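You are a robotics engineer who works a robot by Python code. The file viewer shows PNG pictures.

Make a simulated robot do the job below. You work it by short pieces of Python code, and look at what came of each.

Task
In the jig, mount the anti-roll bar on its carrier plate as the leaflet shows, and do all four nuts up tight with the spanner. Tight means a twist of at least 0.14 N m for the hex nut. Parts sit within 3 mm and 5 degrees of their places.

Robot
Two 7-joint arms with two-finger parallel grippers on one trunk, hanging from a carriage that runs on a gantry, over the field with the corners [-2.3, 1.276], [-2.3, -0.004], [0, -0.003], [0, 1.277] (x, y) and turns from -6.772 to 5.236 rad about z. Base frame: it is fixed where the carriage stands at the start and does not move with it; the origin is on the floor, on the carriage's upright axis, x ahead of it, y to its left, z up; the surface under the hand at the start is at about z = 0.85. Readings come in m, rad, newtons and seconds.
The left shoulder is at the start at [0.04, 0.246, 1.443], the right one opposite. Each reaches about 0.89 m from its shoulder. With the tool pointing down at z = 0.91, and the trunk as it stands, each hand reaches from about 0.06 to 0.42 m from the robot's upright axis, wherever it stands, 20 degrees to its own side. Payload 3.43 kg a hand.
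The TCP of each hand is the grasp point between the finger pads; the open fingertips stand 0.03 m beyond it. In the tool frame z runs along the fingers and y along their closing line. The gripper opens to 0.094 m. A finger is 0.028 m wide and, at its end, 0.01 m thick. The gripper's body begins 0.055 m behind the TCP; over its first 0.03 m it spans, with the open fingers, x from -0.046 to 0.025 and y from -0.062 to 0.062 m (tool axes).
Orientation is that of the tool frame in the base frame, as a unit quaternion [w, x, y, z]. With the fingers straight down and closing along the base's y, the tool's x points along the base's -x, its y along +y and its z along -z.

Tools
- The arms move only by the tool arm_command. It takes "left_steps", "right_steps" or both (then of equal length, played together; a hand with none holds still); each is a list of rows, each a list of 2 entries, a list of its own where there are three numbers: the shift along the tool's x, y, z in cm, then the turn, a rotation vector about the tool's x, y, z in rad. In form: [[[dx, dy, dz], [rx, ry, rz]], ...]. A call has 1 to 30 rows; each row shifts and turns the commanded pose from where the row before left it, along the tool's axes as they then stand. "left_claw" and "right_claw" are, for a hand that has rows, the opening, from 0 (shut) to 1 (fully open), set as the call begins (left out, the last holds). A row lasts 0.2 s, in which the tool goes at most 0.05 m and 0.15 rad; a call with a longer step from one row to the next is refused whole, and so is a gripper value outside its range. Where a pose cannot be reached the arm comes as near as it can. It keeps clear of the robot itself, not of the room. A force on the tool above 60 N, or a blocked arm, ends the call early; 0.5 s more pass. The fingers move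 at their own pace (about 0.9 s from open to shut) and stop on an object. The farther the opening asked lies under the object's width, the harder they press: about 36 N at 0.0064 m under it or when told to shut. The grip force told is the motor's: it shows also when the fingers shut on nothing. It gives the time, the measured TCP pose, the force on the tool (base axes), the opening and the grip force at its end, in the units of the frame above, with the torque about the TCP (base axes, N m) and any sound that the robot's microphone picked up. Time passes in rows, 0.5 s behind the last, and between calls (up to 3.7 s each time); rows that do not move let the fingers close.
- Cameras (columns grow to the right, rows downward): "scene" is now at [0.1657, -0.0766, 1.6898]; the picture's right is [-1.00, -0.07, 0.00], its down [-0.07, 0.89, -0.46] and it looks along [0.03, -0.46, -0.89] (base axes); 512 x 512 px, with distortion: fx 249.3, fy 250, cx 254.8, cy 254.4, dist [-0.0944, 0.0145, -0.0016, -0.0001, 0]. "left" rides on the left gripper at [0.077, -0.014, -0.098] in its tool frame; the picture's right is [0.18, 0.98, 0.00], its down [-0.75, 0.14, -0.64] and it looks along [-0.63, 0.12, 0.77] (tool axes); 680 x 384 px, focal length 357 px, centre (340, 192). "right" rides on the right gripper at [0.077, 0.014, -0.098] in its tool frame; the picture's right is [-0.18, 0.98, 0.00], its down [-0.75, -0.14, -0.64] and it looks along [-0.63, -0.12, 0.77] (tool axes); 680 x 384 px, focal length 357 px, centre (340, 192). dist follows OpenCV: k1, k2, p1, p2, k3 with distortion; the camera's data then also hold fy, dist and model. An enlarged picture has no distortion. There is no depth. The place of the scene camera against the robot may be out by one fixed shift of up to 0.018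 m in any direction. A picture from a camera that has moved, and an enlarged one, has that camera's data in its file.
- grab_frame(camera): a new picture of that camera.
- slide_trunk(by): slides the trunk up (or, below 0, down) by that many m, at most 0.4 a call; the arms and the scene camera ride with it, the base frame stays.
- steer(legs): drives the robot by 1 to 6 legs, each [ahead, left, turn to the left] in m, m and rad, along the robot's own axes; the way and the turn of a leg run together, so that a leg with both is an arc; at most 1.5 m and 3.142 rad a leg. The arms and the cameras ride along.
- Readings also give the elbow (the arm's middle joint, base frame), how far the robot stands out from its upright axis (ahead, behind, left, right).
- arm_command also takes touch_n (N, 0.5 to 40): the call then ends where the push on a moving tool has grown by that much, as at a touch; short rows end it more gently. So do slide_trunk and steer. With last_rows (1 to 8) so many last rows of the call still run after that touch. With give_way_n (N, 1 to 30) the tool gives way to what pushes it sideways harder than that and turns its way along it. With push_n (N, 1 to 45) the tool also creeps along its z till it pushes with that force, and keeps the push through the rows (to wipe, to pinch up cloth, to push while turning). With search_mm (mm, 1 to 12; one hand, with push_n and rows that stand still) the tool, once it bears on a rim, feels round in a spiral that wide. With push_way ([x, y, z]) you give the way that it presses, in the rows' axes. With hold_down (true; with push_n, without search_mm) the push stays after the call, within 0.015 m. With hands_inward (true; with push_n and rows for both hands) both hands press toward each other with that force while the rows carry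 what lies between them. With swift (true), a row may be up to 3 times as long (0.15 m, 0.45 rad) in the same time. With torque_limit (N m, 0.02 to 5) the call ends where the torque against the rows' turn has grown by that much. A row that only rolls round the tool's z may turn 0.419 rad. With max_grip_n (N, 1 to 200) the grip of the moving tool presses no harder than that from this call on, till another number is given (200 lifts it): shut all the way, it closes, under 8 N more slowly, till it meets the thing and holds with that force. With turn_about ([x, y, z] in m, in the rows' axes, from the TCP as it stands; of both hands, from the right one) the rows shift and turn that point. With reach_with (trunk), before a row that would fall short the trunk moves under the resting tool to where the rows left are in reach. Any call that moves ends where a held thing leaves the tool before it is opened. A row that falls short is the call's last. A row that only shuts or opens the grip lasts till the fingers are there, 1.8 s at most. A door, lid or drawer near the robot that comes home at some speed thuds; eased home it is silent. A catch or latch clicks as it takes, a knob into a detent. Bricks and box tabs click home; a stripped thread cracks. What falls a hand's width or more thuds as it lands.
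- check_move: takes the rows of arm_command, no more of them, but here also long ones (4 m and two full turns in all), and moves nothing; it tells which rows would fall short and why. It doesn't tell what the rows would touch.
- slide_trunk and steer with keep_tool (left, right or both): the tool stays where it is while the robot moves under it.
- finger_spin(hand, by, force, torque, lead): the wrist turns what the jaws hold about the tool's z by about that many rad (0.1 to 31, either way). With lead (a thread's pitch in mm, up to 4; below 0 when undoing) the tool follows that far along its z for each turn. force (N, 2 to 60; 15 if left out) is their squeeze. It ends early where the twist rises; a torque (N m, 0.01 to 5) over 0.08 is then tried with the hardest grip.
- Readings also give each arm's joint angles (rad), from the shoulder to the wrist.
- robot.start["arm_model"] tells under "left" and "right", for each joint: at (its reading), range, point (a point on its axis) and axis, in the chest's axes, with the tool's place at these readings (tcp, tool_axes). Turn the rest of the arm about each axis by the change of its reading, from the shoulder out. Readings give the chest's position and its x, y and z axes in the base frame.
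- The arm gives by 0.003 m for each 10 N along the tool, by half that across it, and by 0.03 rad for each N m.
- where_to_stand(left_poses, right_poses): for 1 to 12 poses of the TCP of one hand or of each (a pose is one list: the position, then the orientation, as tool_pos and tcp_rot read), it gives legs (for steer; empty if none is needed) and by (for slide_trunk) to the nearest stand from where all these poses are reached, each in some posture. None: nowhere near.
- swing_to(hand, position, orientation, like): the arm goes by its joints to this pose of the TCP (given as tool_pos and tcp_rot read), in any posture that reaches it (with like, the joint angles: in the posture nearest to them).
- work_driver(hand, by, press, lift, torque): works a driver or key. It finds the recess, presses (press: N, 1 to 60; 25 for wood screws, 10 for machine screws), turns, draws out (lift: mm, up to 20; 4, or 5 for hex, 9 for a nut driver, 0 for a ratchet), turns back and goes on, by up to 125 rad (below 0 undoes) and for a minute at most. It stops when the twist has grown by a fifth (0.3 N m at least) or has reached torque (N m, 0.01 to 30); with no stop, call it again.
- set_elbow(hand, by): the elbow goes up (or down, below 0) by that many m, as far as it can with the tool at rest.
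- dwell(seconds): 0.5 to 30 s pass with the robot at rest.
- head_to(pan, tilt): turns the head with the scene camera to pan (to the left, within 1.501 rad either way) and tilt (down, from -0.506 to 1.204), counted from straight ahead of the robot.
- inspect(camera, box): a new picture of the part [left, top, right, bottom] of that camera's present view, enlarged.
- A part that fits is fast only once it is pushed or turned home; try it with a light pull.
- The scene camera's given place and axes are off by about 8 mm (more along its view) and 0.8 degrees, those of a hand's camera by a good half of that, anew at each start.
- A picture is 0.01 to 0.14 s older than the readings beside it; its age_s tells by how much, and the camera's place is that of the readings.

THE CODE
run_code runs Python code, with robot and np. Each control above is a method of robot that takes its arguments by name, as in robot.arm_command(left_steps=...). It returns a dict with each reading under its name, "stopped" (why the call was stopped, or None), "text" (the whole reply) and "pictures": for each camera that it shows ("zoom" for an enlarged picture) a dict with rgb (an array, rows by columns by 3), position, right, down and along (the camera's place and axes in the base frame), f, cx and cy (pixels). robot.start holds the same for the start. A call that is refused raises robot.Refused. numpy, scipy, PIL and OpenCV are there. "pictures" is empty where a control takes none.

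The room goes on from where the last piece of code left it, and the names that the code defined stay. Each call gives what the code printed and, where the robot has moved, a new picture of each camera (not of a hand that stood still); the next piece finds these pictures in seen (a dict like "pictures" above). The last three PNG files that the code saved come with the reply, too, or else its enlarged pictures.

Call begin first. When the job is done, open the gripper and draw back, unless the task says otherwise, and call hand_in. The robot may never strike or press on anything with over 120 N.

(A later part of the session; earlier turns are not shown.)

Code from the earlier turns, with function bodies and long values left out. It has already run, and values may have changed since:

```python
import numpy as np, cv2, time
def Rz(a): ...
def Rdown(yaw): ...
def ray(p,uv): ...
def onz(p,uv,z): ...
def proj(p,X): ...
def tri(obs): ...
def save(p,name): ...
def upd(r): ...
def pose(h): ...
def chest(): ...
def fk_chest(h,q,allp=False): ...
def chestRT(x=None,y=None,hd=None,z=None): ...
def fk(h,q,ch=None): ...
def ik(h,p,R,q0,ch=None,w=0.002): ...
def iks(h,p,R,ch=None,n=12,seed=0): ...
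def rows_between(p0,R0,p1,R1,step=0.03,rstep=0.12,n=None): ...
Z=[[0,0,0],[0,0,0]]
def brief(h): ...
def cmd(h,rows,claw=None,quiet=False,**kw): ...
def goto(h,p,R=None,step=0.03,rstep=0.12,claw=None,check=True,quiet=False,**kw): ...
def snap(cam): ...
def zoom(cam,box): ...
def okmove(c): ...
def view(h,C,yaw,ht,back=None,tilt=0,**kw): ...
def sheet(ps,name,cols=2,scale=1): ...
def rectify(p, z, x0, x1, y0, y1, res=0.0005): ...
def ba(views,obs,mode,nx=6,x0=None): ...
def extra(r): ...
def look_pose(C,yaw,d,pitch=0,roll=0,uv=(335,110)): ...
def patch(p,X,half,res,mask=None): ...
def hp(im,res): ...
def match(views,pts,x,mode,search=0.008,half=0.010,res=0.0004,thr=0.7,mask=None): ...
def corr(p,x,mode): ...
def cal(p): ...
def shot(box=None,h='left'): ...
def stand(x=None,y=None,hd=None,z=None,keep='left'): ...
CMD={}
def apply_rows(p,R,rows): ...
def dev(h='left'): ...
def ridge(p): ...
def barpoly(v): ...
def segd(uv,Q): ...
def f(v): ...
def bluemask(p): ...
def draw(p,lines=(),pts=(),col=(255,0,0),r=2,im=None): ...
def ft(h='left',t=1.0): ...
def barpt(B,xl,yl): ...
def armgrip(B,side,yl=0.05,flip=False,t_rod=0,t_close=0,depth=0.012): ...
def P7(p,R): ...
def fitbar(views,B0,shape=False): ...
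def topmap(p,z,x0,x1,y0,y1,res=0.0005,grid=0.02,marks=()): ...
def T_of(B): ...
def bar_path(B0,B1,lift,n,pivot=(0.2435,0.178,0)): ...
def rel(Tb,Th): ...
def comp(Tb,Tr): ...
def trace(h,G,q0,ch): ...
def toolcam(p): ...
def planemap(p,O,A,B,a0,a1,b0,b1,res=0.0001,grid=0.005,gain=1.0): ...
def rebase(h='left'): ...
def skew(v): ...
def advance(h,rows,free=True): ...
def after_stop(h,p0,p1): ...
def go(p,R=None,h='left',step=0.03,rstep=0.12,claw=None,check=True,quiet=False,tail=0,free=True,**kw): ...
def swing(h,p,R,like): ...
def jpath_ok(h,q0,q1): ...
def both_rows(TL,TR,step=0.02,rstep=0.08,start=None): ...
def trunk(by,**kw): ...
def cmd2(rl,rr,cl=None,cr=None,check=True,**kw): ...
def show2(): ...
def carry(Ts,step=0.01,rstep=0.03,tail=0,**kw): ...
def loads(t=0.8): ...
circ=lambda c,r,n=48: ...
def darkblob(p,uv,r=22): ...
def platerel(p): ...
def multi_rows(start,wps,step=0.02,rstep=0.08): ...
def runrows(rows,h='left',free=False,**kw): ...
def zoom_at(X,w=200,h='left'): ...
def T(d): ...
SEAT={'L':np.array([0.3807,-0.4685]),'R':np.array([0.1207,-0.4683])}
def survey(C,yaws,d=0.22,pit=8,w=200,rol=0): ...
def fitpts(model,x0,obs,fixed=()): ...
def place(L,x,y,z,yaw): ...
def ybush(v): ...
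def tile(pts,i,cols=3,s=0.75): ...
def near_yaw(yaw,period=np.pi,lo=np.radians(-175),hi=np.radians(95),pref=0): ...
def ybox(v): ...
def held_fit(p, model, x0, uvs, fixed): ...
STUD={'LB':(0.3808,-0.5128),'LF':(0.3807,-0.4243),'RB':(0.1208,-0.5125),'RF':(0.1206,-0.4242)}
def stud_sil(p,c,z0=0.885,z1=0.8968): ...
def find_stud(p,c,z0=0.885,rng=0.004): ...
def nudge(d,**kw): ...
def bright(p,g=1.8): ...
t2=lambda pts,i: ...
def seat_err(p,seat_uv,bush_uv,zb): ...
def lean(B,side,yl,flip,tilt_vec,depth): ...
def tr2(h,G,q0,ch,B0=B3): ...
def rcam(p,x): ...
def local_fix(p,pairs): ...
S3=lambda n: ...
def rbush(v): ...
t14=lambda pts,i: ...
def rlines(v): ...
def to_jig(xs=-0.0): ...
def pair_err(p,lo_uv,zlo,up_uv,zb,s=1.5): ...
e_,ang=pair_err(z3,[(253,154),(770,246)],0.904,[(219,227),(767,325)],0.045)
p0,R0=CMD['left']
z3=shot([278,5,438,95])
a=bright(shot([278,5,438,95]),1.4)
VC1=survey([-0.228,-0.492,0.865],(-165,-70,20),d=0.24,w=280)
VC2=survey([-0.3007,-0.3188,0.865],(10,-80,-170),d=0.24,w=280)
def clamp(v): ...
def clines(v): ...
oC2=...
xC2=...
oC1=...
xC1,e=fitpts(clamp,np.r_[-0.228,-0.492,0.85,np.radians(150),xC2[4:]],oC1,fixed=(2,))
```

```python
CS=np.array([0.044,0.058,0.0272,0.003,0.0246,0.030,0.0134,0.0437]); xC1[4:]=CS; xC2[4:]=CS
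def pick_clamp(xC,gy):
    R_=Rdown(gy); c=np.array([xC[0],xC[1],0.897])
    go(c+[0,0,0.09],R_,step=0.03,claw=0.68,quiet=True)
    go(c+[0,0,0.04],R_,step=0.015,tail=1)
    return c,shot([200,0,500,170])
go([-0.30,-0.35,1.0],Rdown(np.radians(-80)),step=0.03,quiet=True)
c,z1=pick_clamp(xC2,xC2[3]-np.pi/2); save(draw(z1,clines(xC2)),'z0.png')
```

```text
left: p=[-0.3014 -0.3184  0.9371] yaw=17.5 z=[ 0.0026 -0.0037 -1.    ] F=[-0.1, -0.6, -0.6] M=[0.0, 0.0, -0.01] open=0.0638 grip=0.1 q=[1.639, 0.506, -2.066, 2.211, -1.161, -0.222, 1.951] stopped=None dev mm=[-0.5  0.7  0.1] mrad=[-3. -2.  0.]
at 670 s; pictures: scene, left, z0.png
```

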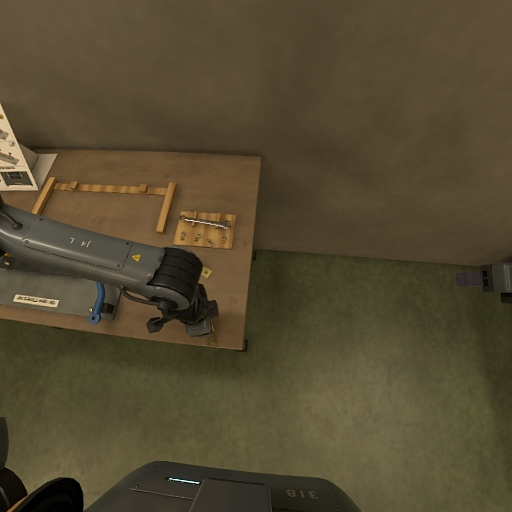

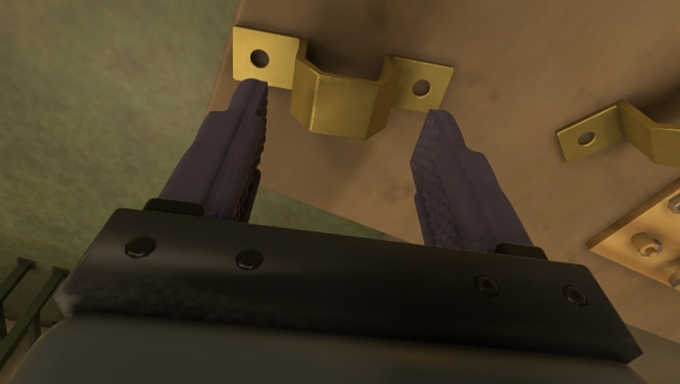

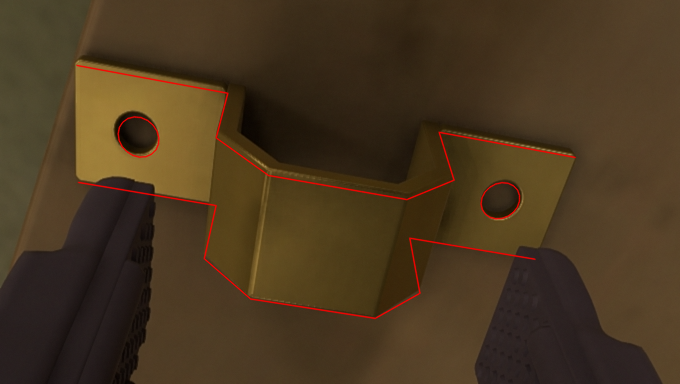

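```python
def grab_clamp(c):
    c=c+[0,0,0.002]
    r=go(c,step=0.004,touch_n=3)
    assert not r['stopped']
    cmd('left',[Z]*7,claw=0,max_grip_n=20); zg=shot()['toolbest'][0][2]; print(zg)
    go(c+[0,0,0.01],step=0.004,quiet=True); go(c+[0,-0.01,0.11],step=0.02,tail=1)
    return zg,shot([190,30,490,200])
zg,z1=grab_clamp(c+0.0005*CMD['left'][1][:,0]); save(cv2.resize(bright(z1,1.3),None,fx=1.5,fy=1.5,interpolation=cv2.INTER_CUBIC),'z0.png')
```

```text
left: p=[-0.2996 -0.3175  0.898 ] yaw=17.5 z=[ 0.0026 -0.0037 -1.    ] F=[-0.2, -0.9, -0.4] M=[0.04, 0.02, -0.04] open=0.0638 grip=0.1 q=[1.559, 0.49, -2.121, 2.136, -1.096, -0.298, 1.883] stopped=None dev mm=[ 0.6  1.3 -0.9] mrad=[-3. -2.  0.]
left: p=[-0.2997 -0.3175  0.8979] yaw=17.5 z=[ 0.0026 -0.0037 -1.    ] F=[-0.8, 0.2, 0.0] M=[-0.04, 0.0, -0.01] open=0.0489 grip=17.3 q=[1.559, 0.49, -2.121, 2.136, -1.096, -0.298, 1.883] stopped=None
0.8987854106951418
left: p=[-0.3009 -0.3277  1.009 ] yaw=17.5 z=[ 0.0026 -0.0037 -1.    ] F=[0.2, -0.6, -2.2] M=[0.01, -0.01, -0.01] open=0.0489 grip=18.2 q=[1.803, 0.553, -1.95, 2.304, -1.253, -0.023, 2.016] stopped=None dev mm=[-0.5  1.1  0. ] mrad=[-3. -2.  0.]
at 677 s; pictures: scene, left, z0.png
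```

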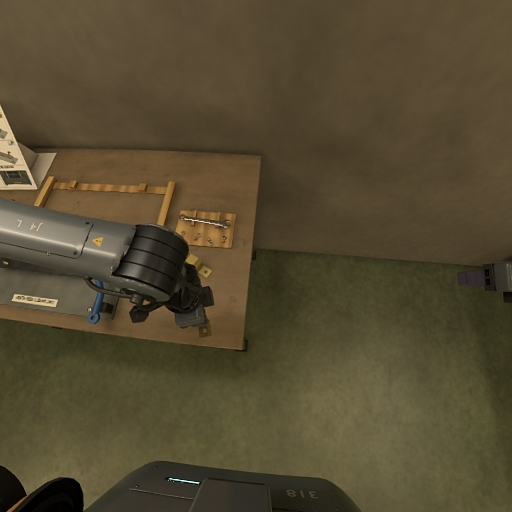

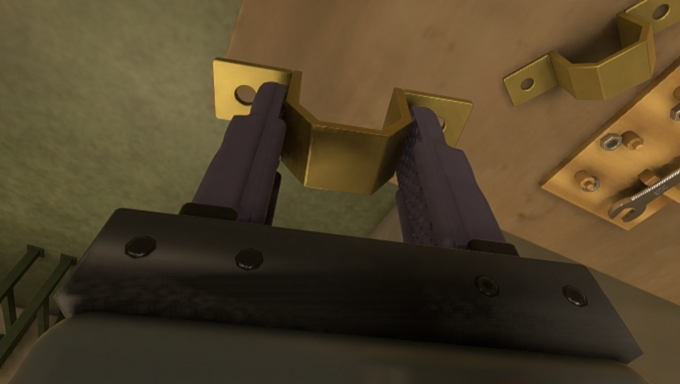

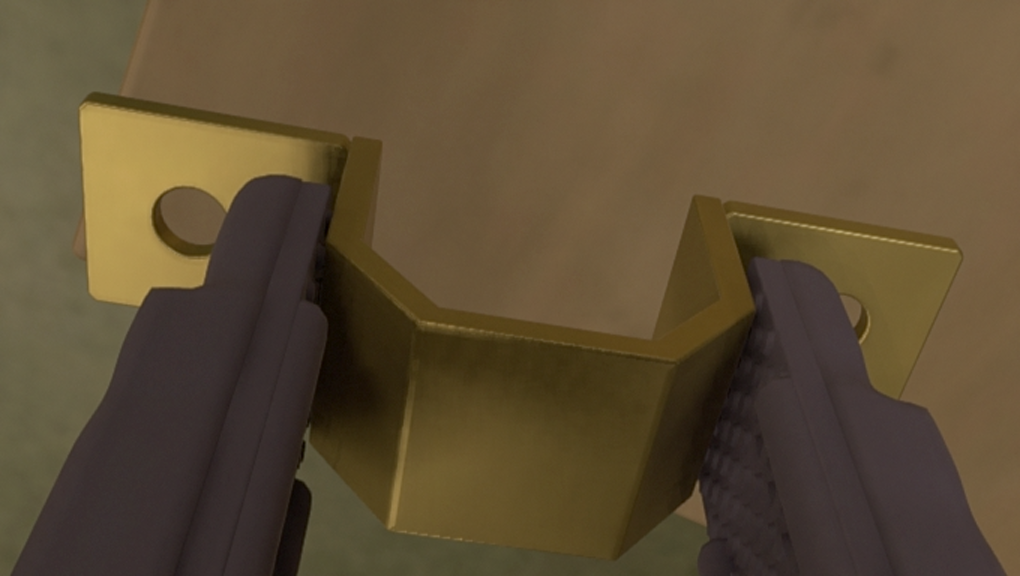

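```python
s15=lambda l:[np.array(a)/1.5 for a in l]
hc,e=held_fit(z1,clamp,np.r_[0,0,0.85-zg,np.pi/2,CS],s15([(191,221),(79,104),(88,296),(964,253),(419,321),(675,362),(391,530),(617,558),(329,243),(755,311)]),fixed=range(4,12)); print(hc[:4],np.degrees(hc[3]),e)
hc2,e=held_fit(z1,clamp,np.r_[0,0,0.85-zg,np.pi/2,CS],s15([(191,221),(79,104),(88,296),(964,253)]),fixed=[2]+list(range(4,12))); print(hc2[:4],np.degrees(hc2[3]),e)
go([-0.25,-0.44,1.03],Rdown(0),step=0.03,quiet=True)
to_jig(0.0)
def sight(side,off,zs=0.885,box=(190,0,490,170),names=None):
    z2=shot(list(box)); im=bright(z2,1.3); ds=[]
    for n in names or (side+'B',side+'F'):
        d,s=find_stud(z2,STUD[n],zs); print(n,d,round(s,2)); ds.append(d)
        cv2.polylines(im,[(stud_sil(z2,np.array(STUD[n])+d,zs)*16).round().astype(np.int32)],True,(255,0,0),1,cv2.LINE_AA,4)
    tb=z2['toolbest']; print('tool',tb[0],np.degrees(np.arctan2(tb[1][1,0],tb[1][0,0])))
    return z2,im,ds
off=hc2[:2]; tgt=SEAT['L']-off; Rs=Rdown(-(hc2[3]-np.pi/2))
go([tgt[0],tgt[1],1.03],Rs,step=0.03,quiet=True)
go([tgt[0]-0.012,tgt[1],0.99],Rs,step=0.008,tail=2)
z2,im,ds=sight('L',off); save(cv2.resize(im,None,fx=1.5,fy=1.5,interpolation=cv2.INTER_CUBIC),'z0.png')
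```

```text
[-0.0006 -0.0004 -0.0482  1.5785] 90.44286676438504 0.7337893270662076
[-0.0012 -0.0001 -0.0488  1.5764] 90.32172389492551 0.3669928474775856
stand [0.0013, 0.0046, -1.573] [-0.0009, 0.0011, 1.3112]
left: p=[ 0.3682 -0.4678  0.9881] yaw=-0.5 z=[-0.    -0.002 -1.   ] F=[-0.5, -0.2, -1.6] M=[0.03, 0.03, -0.01] open=0.0489 grip=17.8 q=[1.838, 1.011, -2.131, 1.775, -1.215, 0.07, 0.735] stopped=None dev mm=[-1.1  0.5 -1.2] mrad=[-2. -1. -2.]
LB [-0.0008  0.    ] 1.0
LF [-0.001   0.0001] 0.98
tool [ 0.3687 -0.4681  0.9886] -0.4670565499505278
at 686 s; pictures: scene, right, left, z0.png
```

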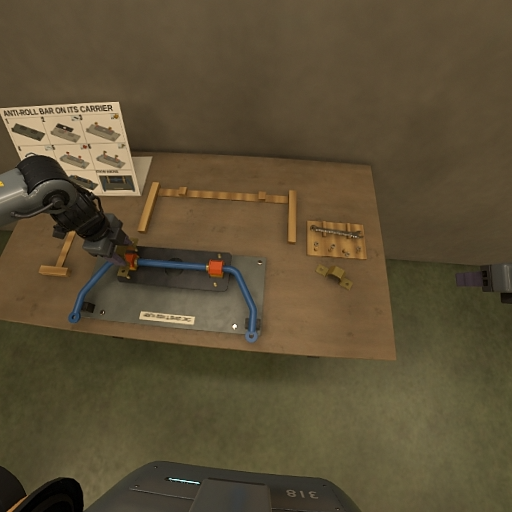

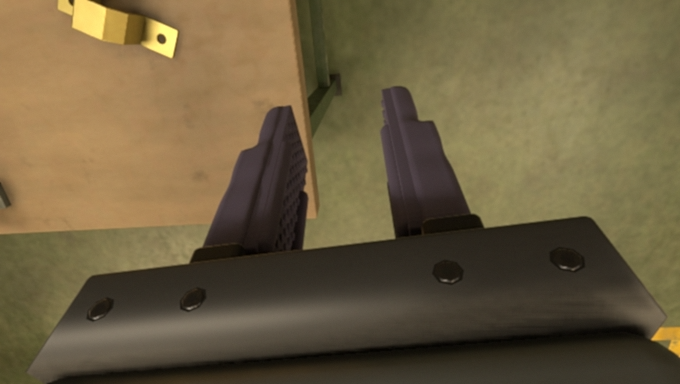

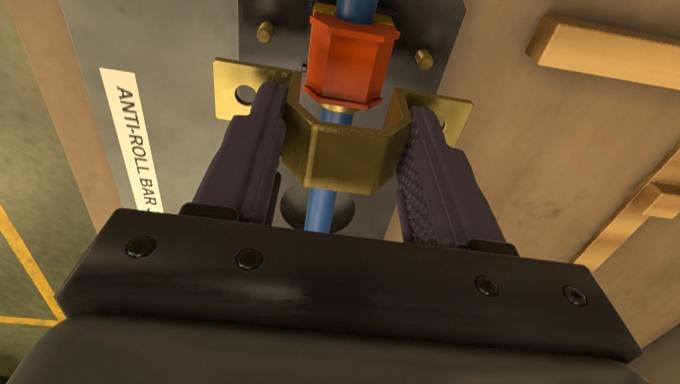

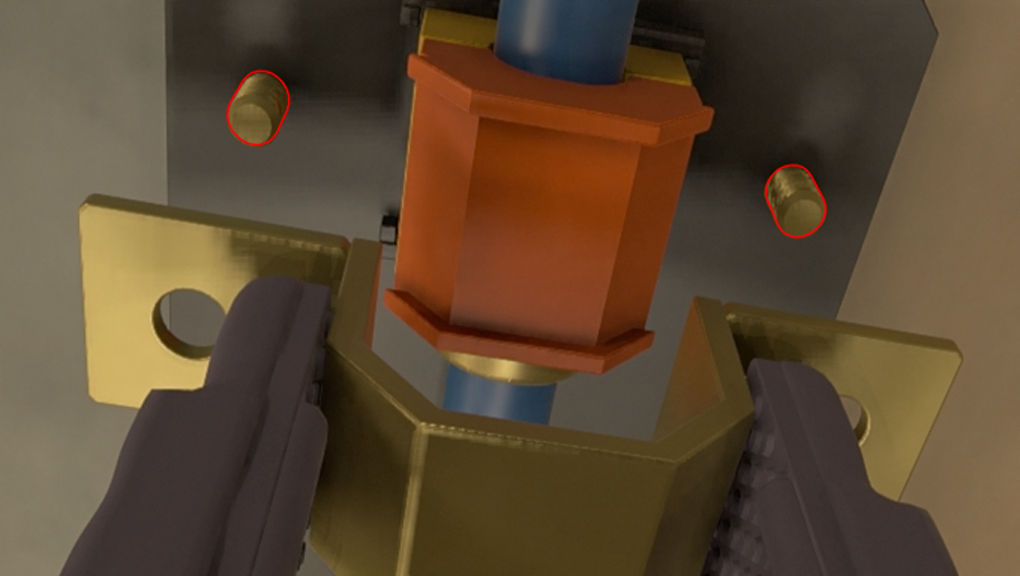

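```python
tb=z2['toolbest'][0]; e_=SEAT['L']+np.mean(ds,0)-(tb[:2]+[-0.001,-0.0002]); print(e_)
nudge([e_[0],e_[1],-0.008],step=0.004,quiet=True)
r=nudge([0,0,-0.028],step=0.002,touch_n=2.5)
z3=shot([200,20,490,184]); save(cv2.resize(bright(z3,1.3),None,fx=1.7,fy=1.7,interpolation=cv2.INTER_CUBIC),'z0.png'); print(z3['toolbest'][0])
```

```text
[ 0.0121 -0.0001]
left: p=[ 0.3822 -0.468   0.9534] yaw=-0.5 z=[-0.    -0.002 -1.   ] F=[-0.6, -0.5, -1.7] M=[0.06, 0.0, 0.0] open=0.0489 grip=17.4 q=[1.761, 1.009, -2.145, 1.721, -1.147, 0.038, 0.688] stopped=None dev mm=[0.8 0.4 0.1] mrad=[-2. -1. -2.]
[ 0.3823 -0.4686  0.9532]
at 690 s; pictures: scene, left, z0.png
```

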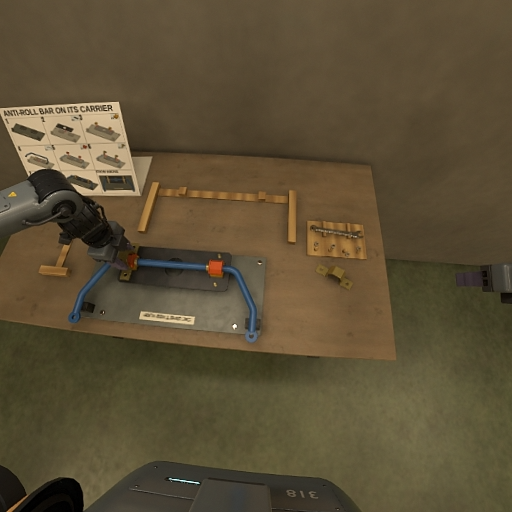

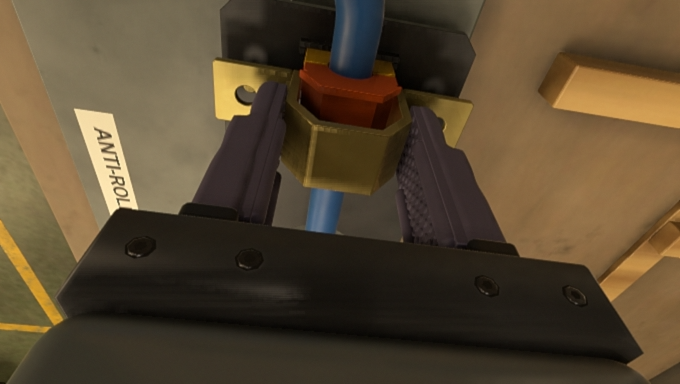

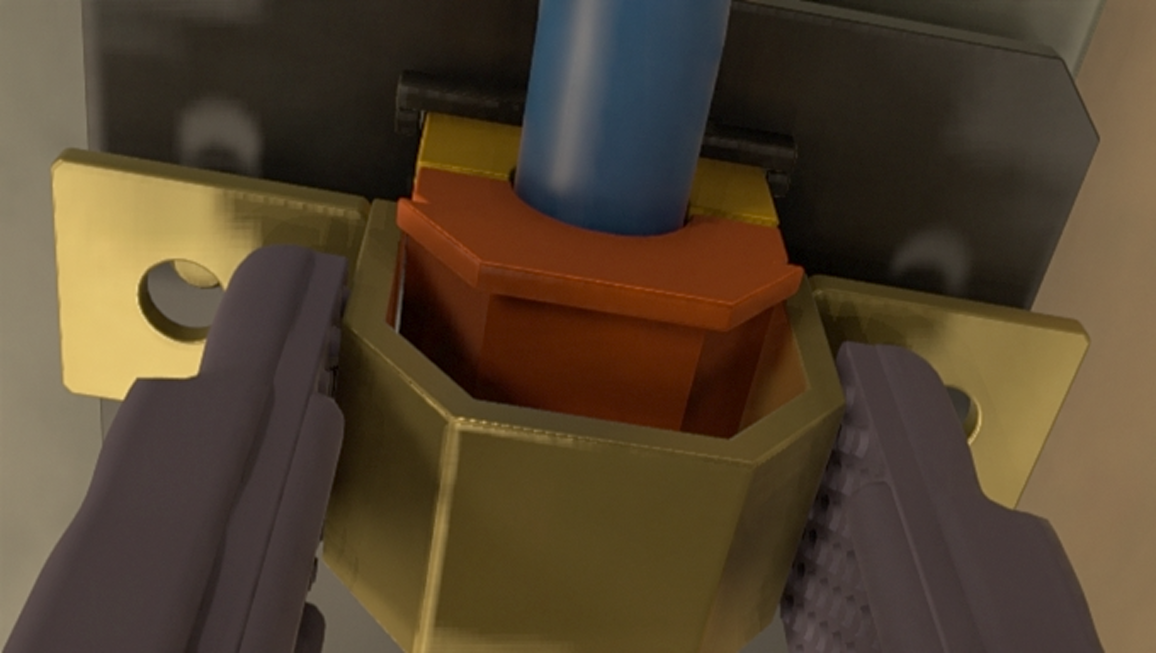

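```python
zt=z3['toolbest'][0][2]
e_=onz(z3,np.array((199,262))/1.7,0.8968)-onz(z3,np.array((187,299))/1.7,zt-0.0488+0.003); print(e_)
nudge([0.7*e_[0],0.7*e_[1],-0.003],step=0.002,quiet=True)
r=nudge([0,0,-0.021],step=0.001,touch_n=3)
z3=shot([200,20,490,184]); save(cv2.resize(bright(z3,1.3),None,fx=1.7,fy=1.7,interpolation=cv2.INTER_CUBIC),'z0.png'); print(z3['toolbest'][0])
```

```text
[-0.0005  0.0007 -0.0106]
   note: stopped in row 14 (left hand): the force on the tool changed by as much as was asked; the commanded pose now lies on the row's line, as far along as the tool got
left: p=[ 0.3821 -0.4685  0.9378] yaw=-0.2 z=[ 0.004 -0.002 -1.   ] F=[2.2, -0.2, -1.9] M=[-0.02, -0.09, 0.12] open=0.0489 grip=17.7 q=[1.724, 0.995, -2.15, 1.702, -1.115, 0.023, 0.688] stopped=stopped in row 14 (left hand): the force on the tool changed by as much as was asked; the commanded pose now lies on the row's line, as far along as the tool got dev mm=[ 1.  -0.6  0. ] mrad=[-2. -5.  2.]
[ 0.3819 -0.4689  0.9381]
at 694 s; pictures: scene, left, z0.png
```

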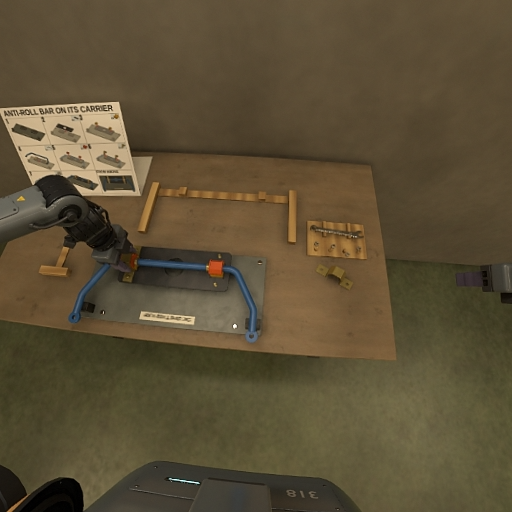

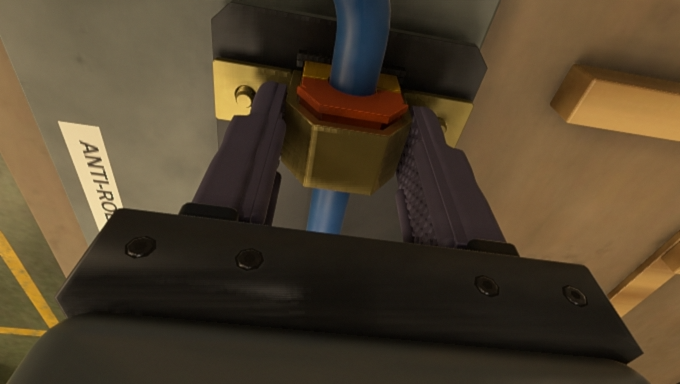

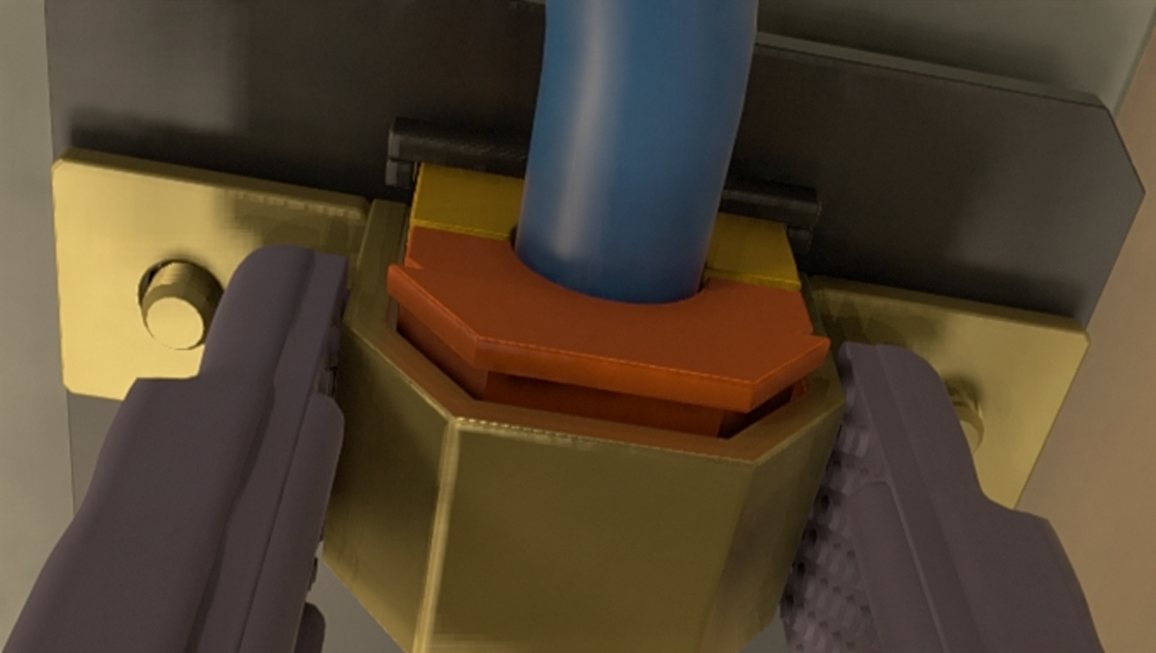

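```python
nudge([0.0005,0,0],step=0.001,quiet=True)
r=nudge([0,0,-0.007],step=0.0007,touch_n=6)
print(ft()); z3=shot([200,20,490,184]); save(cv2.resize(bright(z3,1.3),None,fx=1.7,fy=1.7,interpolation=cv2.INTER_CUBIC),'z0.png'); print(z3['toolbest'][0])
```

```text
note: stopped in row 9 (left hand): the force on the tool changed by as much as was asked; the commanded pose now lies on the row's line, as far along as the tool got
left: p=[ 0.3816 -0.4685  0.9357] yaw=-0.6 z=[ 0.002 -0.002 -1.   ] F=[0.3, 0.3, 0.9] M=[0.01, -0.07, 0.03] open=0.0489 grip=17.6 q=[1.716, 0.995, -2.15, 1.696, -1.107, 0.019, 0.681] stopped=stopped in row 9 (left hand): the force on the tool changed by as much as was asked; the commanded pose now lies on the row's line, as far along as the tool got dev mm=[ 0.  -0.6  0. ] mrad=[-2. -3. -4.]
(array([ 0.2, -0.3,  0.6]), array([-0.03, -0.02,  0.02]))
[ 0.382  -0.4686  0.9346]
at 698 s; pictures: scene, left, z0.png
```

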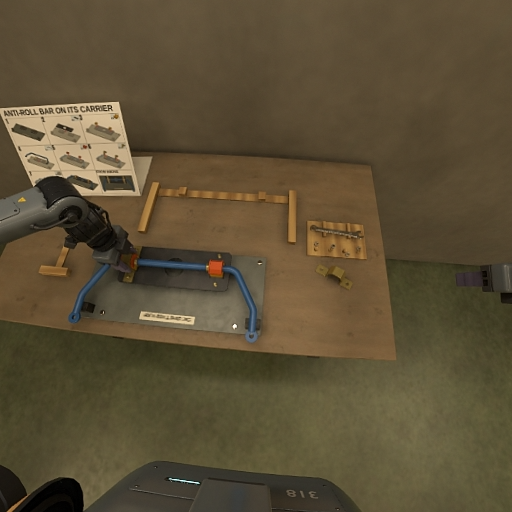

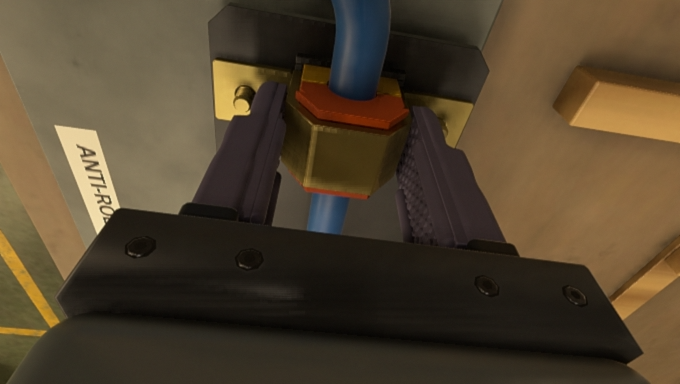

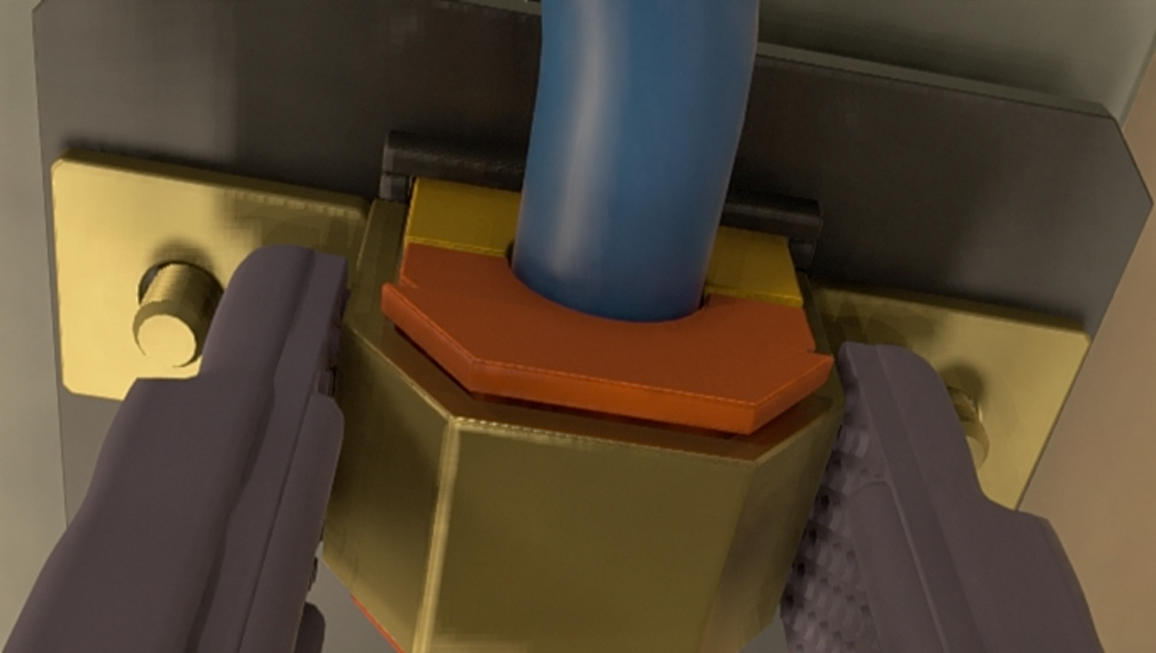

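```python
cmd('left',[Z]*3,claw=0.62,max_grip_n=200)
nudge([0,0,0.06],step=0.01,quiet=True)
go([0.25,-0.47,1.04],Rdown(np.radians(20)),step=0.03,quiet=True)
stand(x=-0.40,y=0,hd=-90,z=1.31,keep=None); rebase('left'); rebase('right')
c,z1=pick_clamp(xC1,xC1[3]-np.pi/2); save(draw(z1,clines(xC1)),'z0.png')
```

```text
left: p=[ 0.3816 -0.4685  0.9357] yaw=-0.6 z=[ 0.002 -0.002 -1.   ] F=[1.1, -1.0, 0.1] M=[-0.01, -0.01, -0.02] open=0.0587 grip=0.1 q=[1.716, 0.995, -2.15, 1.696, -1.107, 0.019, 0.679] stopped=None
stand [-0.3955, 0.0041, -1.581] [-0.3948, 0.0017, 1.3123]
left: p=[-0.2297 -0.4904  0.938 ] yaw=62.5 z=[-0.0021  0.0034 -1.    ] F=[-0.4, -0.8, 0.2] M=[0.0, -0.02, 0.05] open=0.0637 grip=0.1 q=[1.623, 0.536, -1.977, 1.663, -1.185, 0.014, 2.224] stopped=None dev mm=[-0.6 -0.7  0.6] mrad=[ 3.  1. -1.]
at 708 s; pictures: scene, right, left, z0.png
```

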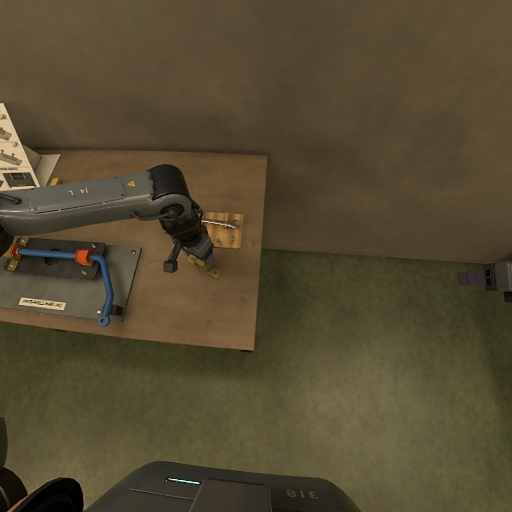

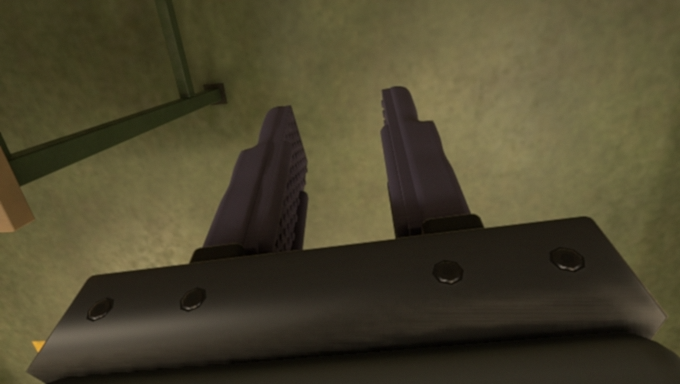

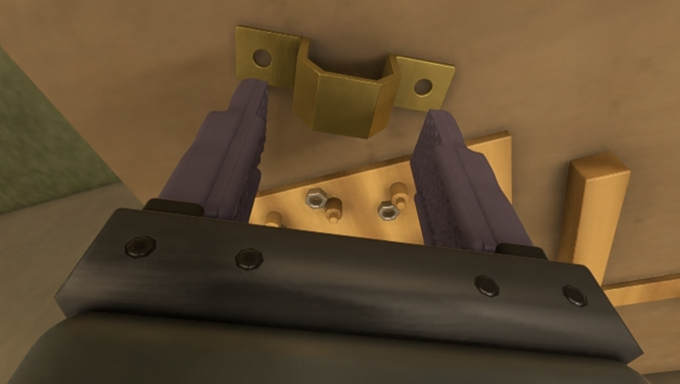

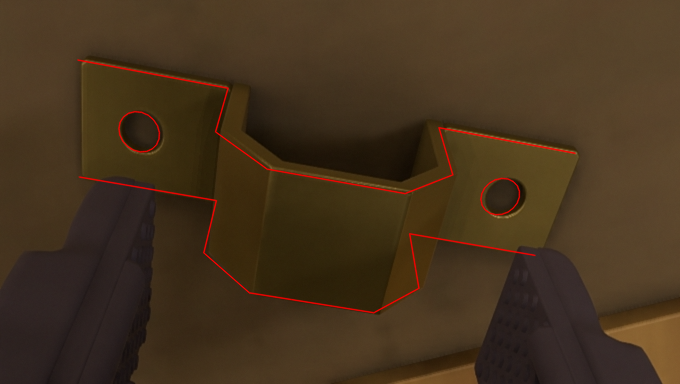

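```python
zg,z1=grab_clamp(c); a=cv2.resize(bright(z1,1.3),None,fx=1.5,fy=1.5,interpolation=cv2.INTER_CUBIC); save(a,'z1.png'); zH=z1
go([-0.22,-0.46,1.03],Rdown(0),step=0.03,quiet=True)
to_jig(-0.05)
tgt=SEAT['R']-np.array([-0.001,-0.0002]); Rs=Rdown(-np.radians(0.2))
go([tgt[0],tgt[1],1.03],Rs,step=0.03,quiet=True)
go([tgt[0]-0.012,tgt[1],0.99],Rs,step=0.008,tail=2)
z2,im,ds=sight('R',off); save(cv2.resize(im,None,fx=1.5,fy=1.5,interpolation=cv2.INTER_CUBIC),'z0.png')
```

```text
left: p=[-0.2306 -0.4908  0.8989] yaw=62.5 z=[-0.0021  0.0034 -1.    ] F=[-0.2, 0.0, 0.0] M=[0.01, 0.01, 0.02] open=0.0637 grip=0.1 q=[1.552, 0.513, -2.002, 1.599, -1.129, -0.026, 2.189] stopped=None dev mm=[-1.4 -1.1 -0.1] mrad=[ 3. -0. -1.]
left: p=[-0.2306 -0.4907  0.8988] yaw=62.5 z=[-0.0021  0.0034 -1.    ] F=[-0.6, 0.0, 0.0] M=[0.01, -0.01, 0.0] open=0.0487 grip=17.8 q=[1.552, 0.511, -2.002, 1.599, -1.129, -0.026, 2.19] stopped=None
0.8994181709638105
left: p=[-0.2293 -0.4979  1.009 ] yaw=62.5 z=[-0.0021  0.0034 -1.    ] F=[0.2, 0.1, -1.9] M=[0.02, 0.0, -0.02] open=0.0487 grip=17.5 q=[1.799, 0.539, -1.995, 1.714, -1.239, 0.154, 2.262] stopped=None dev mm=[-0.5  1.2  0. ] mrad=[ 2. -0. -0.]
stand [-0.0516, -0.0003, -1.571] [-0.0532, -0.0003, 1.3071]
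left: p=[ 0.1088 -0.4692  0.9894] yaw=-0.3 z=[ 0.002 -0.002 -1.   ] F=[0.2, -0.7, -0.9] M=[0.01, 0.0, -0.01] open=0.0487 grip=17.9 q=[1.834, 0.517, -2.096, 1.827, -1.138, 0.124, 1.271] stopped=None dev mm=[-0.6 -0.7 -0.4] mrad=[-1. -1. -2.]
RB [ 0.0009 -0.0011] 1.0
RF [ 0.0009 -0.0006] 1.0
tool [ 0.1096 -0.4692  0.9902] -0.3496691449304742
at 723 s; pictures: scene, right, left, z1.png, z0.png
```

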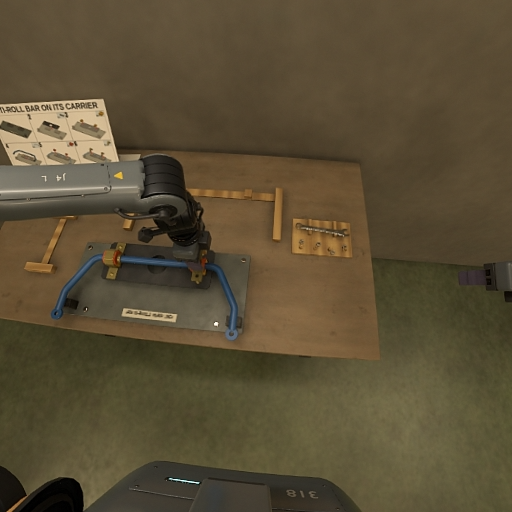

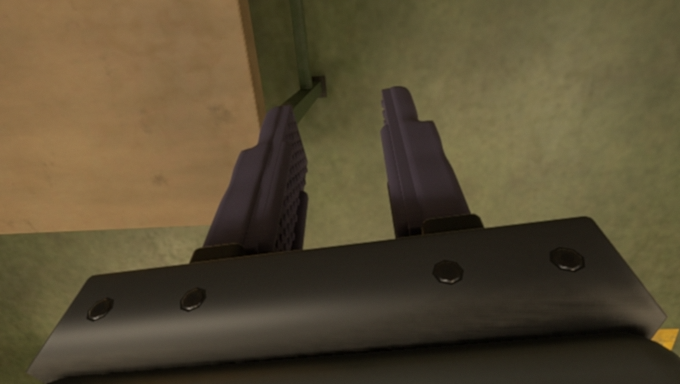

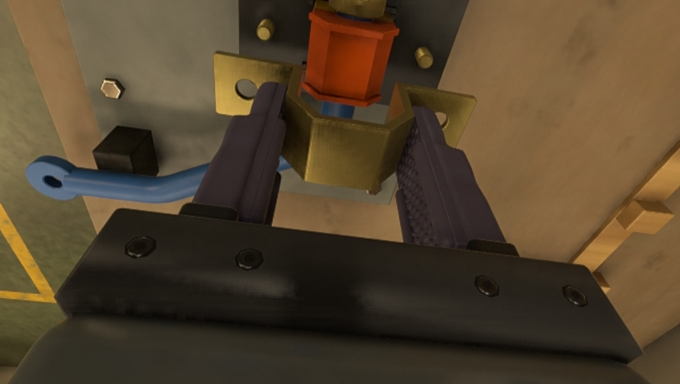

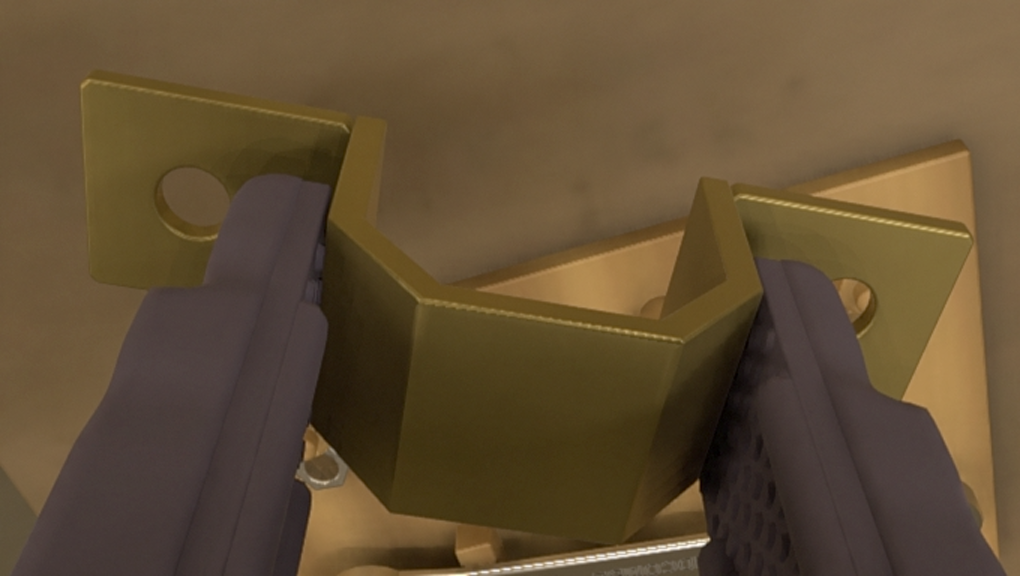

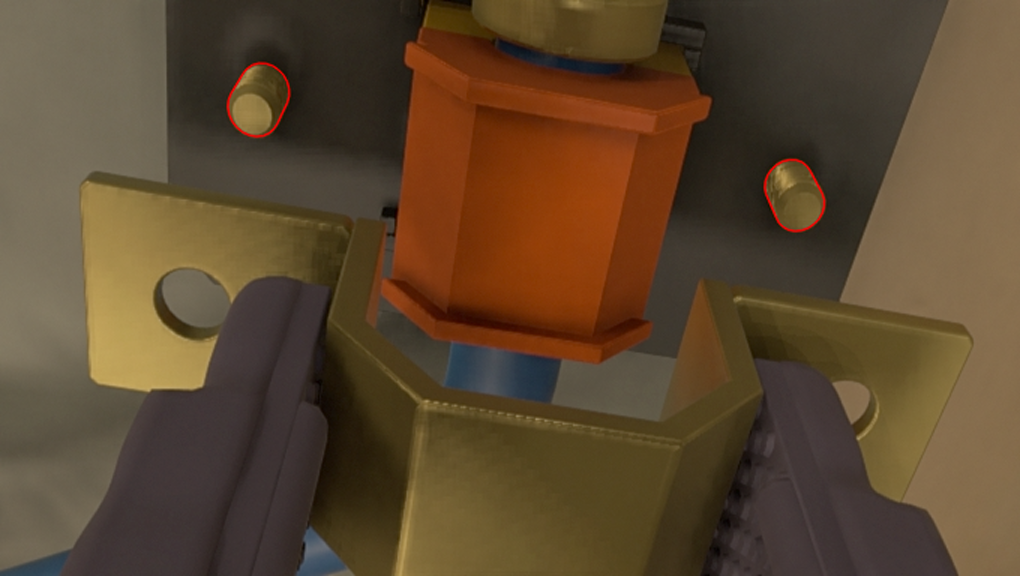

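```python
hc2,e=held_fit(zH,clamp,np.r_[0,0,0.85-zg,np.pi/2,CS],s15([(194,203),(81,84),(90,277),(974,238)]),fixed=[2]+list(range(4,12))); print(hc2[:4],np.degrees(hc2[3]),e)
tb=z2['toolbest'][0]; e_=SEAT['R']+np.mean(ds,0)-(tb[:2]+hc2[:2]+[0.0002,-0.0001]); print(e_)
nudge([e_[0],e_[1],-0.008],step=0.004,quiet=True)
r=nudge([0,0,-0.030],step=0.002,touch_n=2.5)
z3=shot([200,20,490,184]); save(cv2.resize(bright(z3,1.3),None,fx=1.7,fy=1.7,interpolation=cv2.INTER_CUBIC),'z0.png'); print(z3['toolbest'][0])
```

```text
[ 0.0011 -0.0003 -0.0494  1.5727] 90.10648919651564 0.6409507470187632
[0.0107 0.0004]
   note: stopped in row 15 (left hand): the force on the tool changed by as much as was asked; the commanded pose now lies on the row's line, as far along as the tool got
left: p=[ 0.1199 -0.4682  0.9536] yaw=-0.3 z=[ 0.002 -0.    -1.   ] F=[-0.3, -0.2, -1.8] M=[0.02, 0.0, 0.03] open=0.0487 grip=17.7 q=[1.77, 0.524, -2.14, 1.792, -1.08, 0.07, 1.23] stopped=stopped in row 15 (left hand): the force on the tool changed by as much as was asked; the commanded pose now lies on the row's line, as far along as the tool got dev mm=[-0.2 -0.1  0. ] mrad=[ 1. -1. -2.]
[ 0.1206 -0.4689  0.9538]
at 727 s; pictures: scene, left, z0.png
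```

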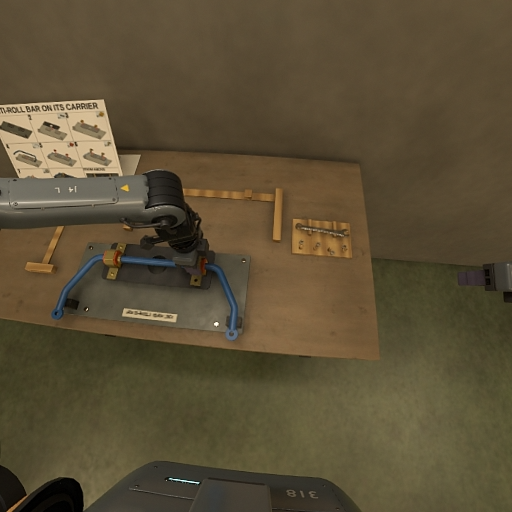

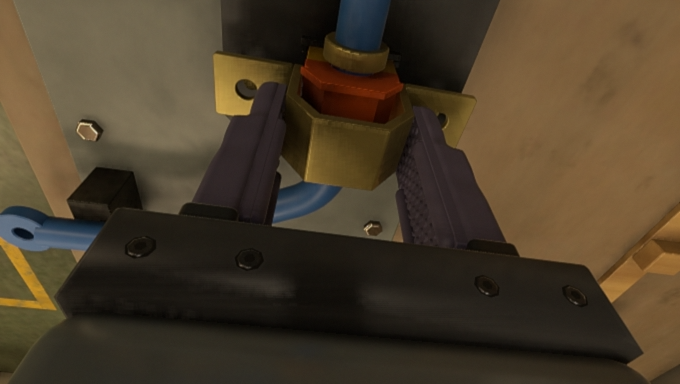

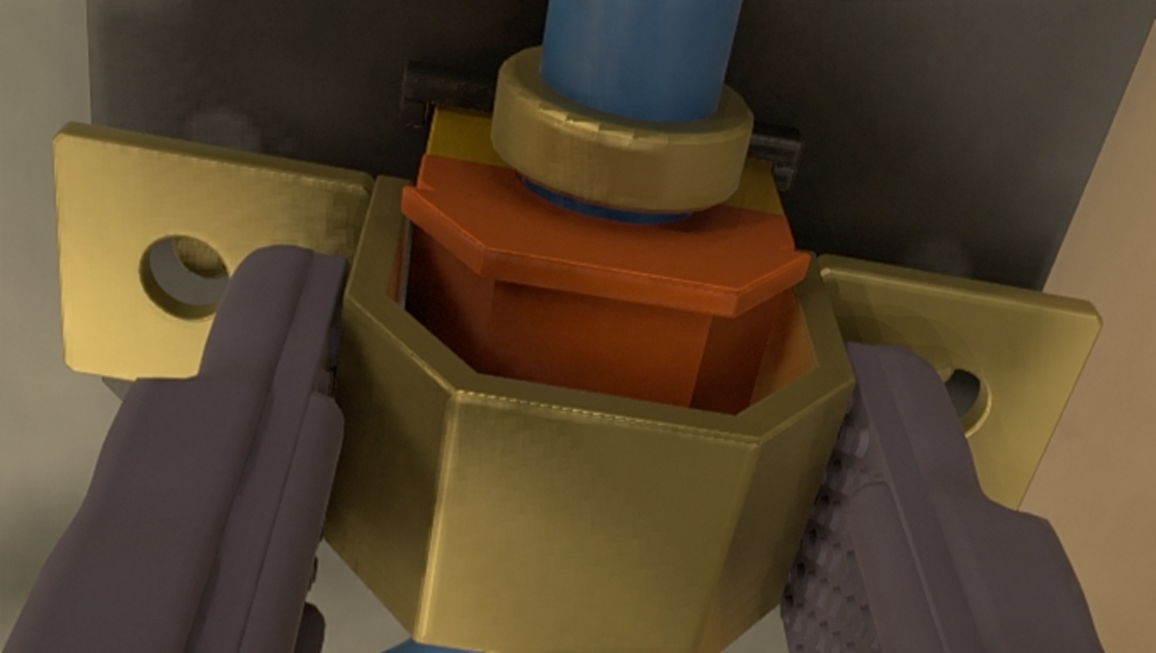

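```python
zt=z3['toolbest'][0][2]
e_=onz(z3,np.array((203,251))/1.7,0.8968)-onz(z3,np.array((188,277))/1.7,zt-0.0494+0.003); print(e_)
nudge([0.7*e_[0],0.7*e_[1],0.0003],step=0.002,quiet=True)
r=nudge([0,0,-0.023],step=0.001,touch_n=4)
z3=shot([200,20,490,184]); save(cv2.resize(bright(z3,1.3),None,fx=1.7,fy=1.7,interpolation=cv2.INTER_CUBIC),'z0.png'); print(z3['toolbest'][0])
```

```text
[-0.0017  0.0004 -0.0106]
   note: stopped in row 3 (left hand): the force on the tool changed by as much as was asked; the commanded pose now lies on the row's line, as far along as the tool got
left: p=[ 0.1186 -0.4685  0.9532] yaw=-0.3 z=[ 0. -0. -1.] F=[-0.3, 0.7, -0.2] M=[-0.08, 0.0, 0.0] open=0.0487 grip=17.6 q=[1.768, 0.522, -2.138, 1.794, -1.08, 0.068, 1.234] stopped=stopped in row 3 (left hand): the force on the tool changed by as much as was asked; the commanded pose now lies on the row's line, as far along as the tool got dev mm=[-0.3 -0.7  0. ] mrad=[ 1.  1. -2.]
[ 0.1195 -0.4684  0.954 ]
at 729 s; pictures: scene, z0.png
```

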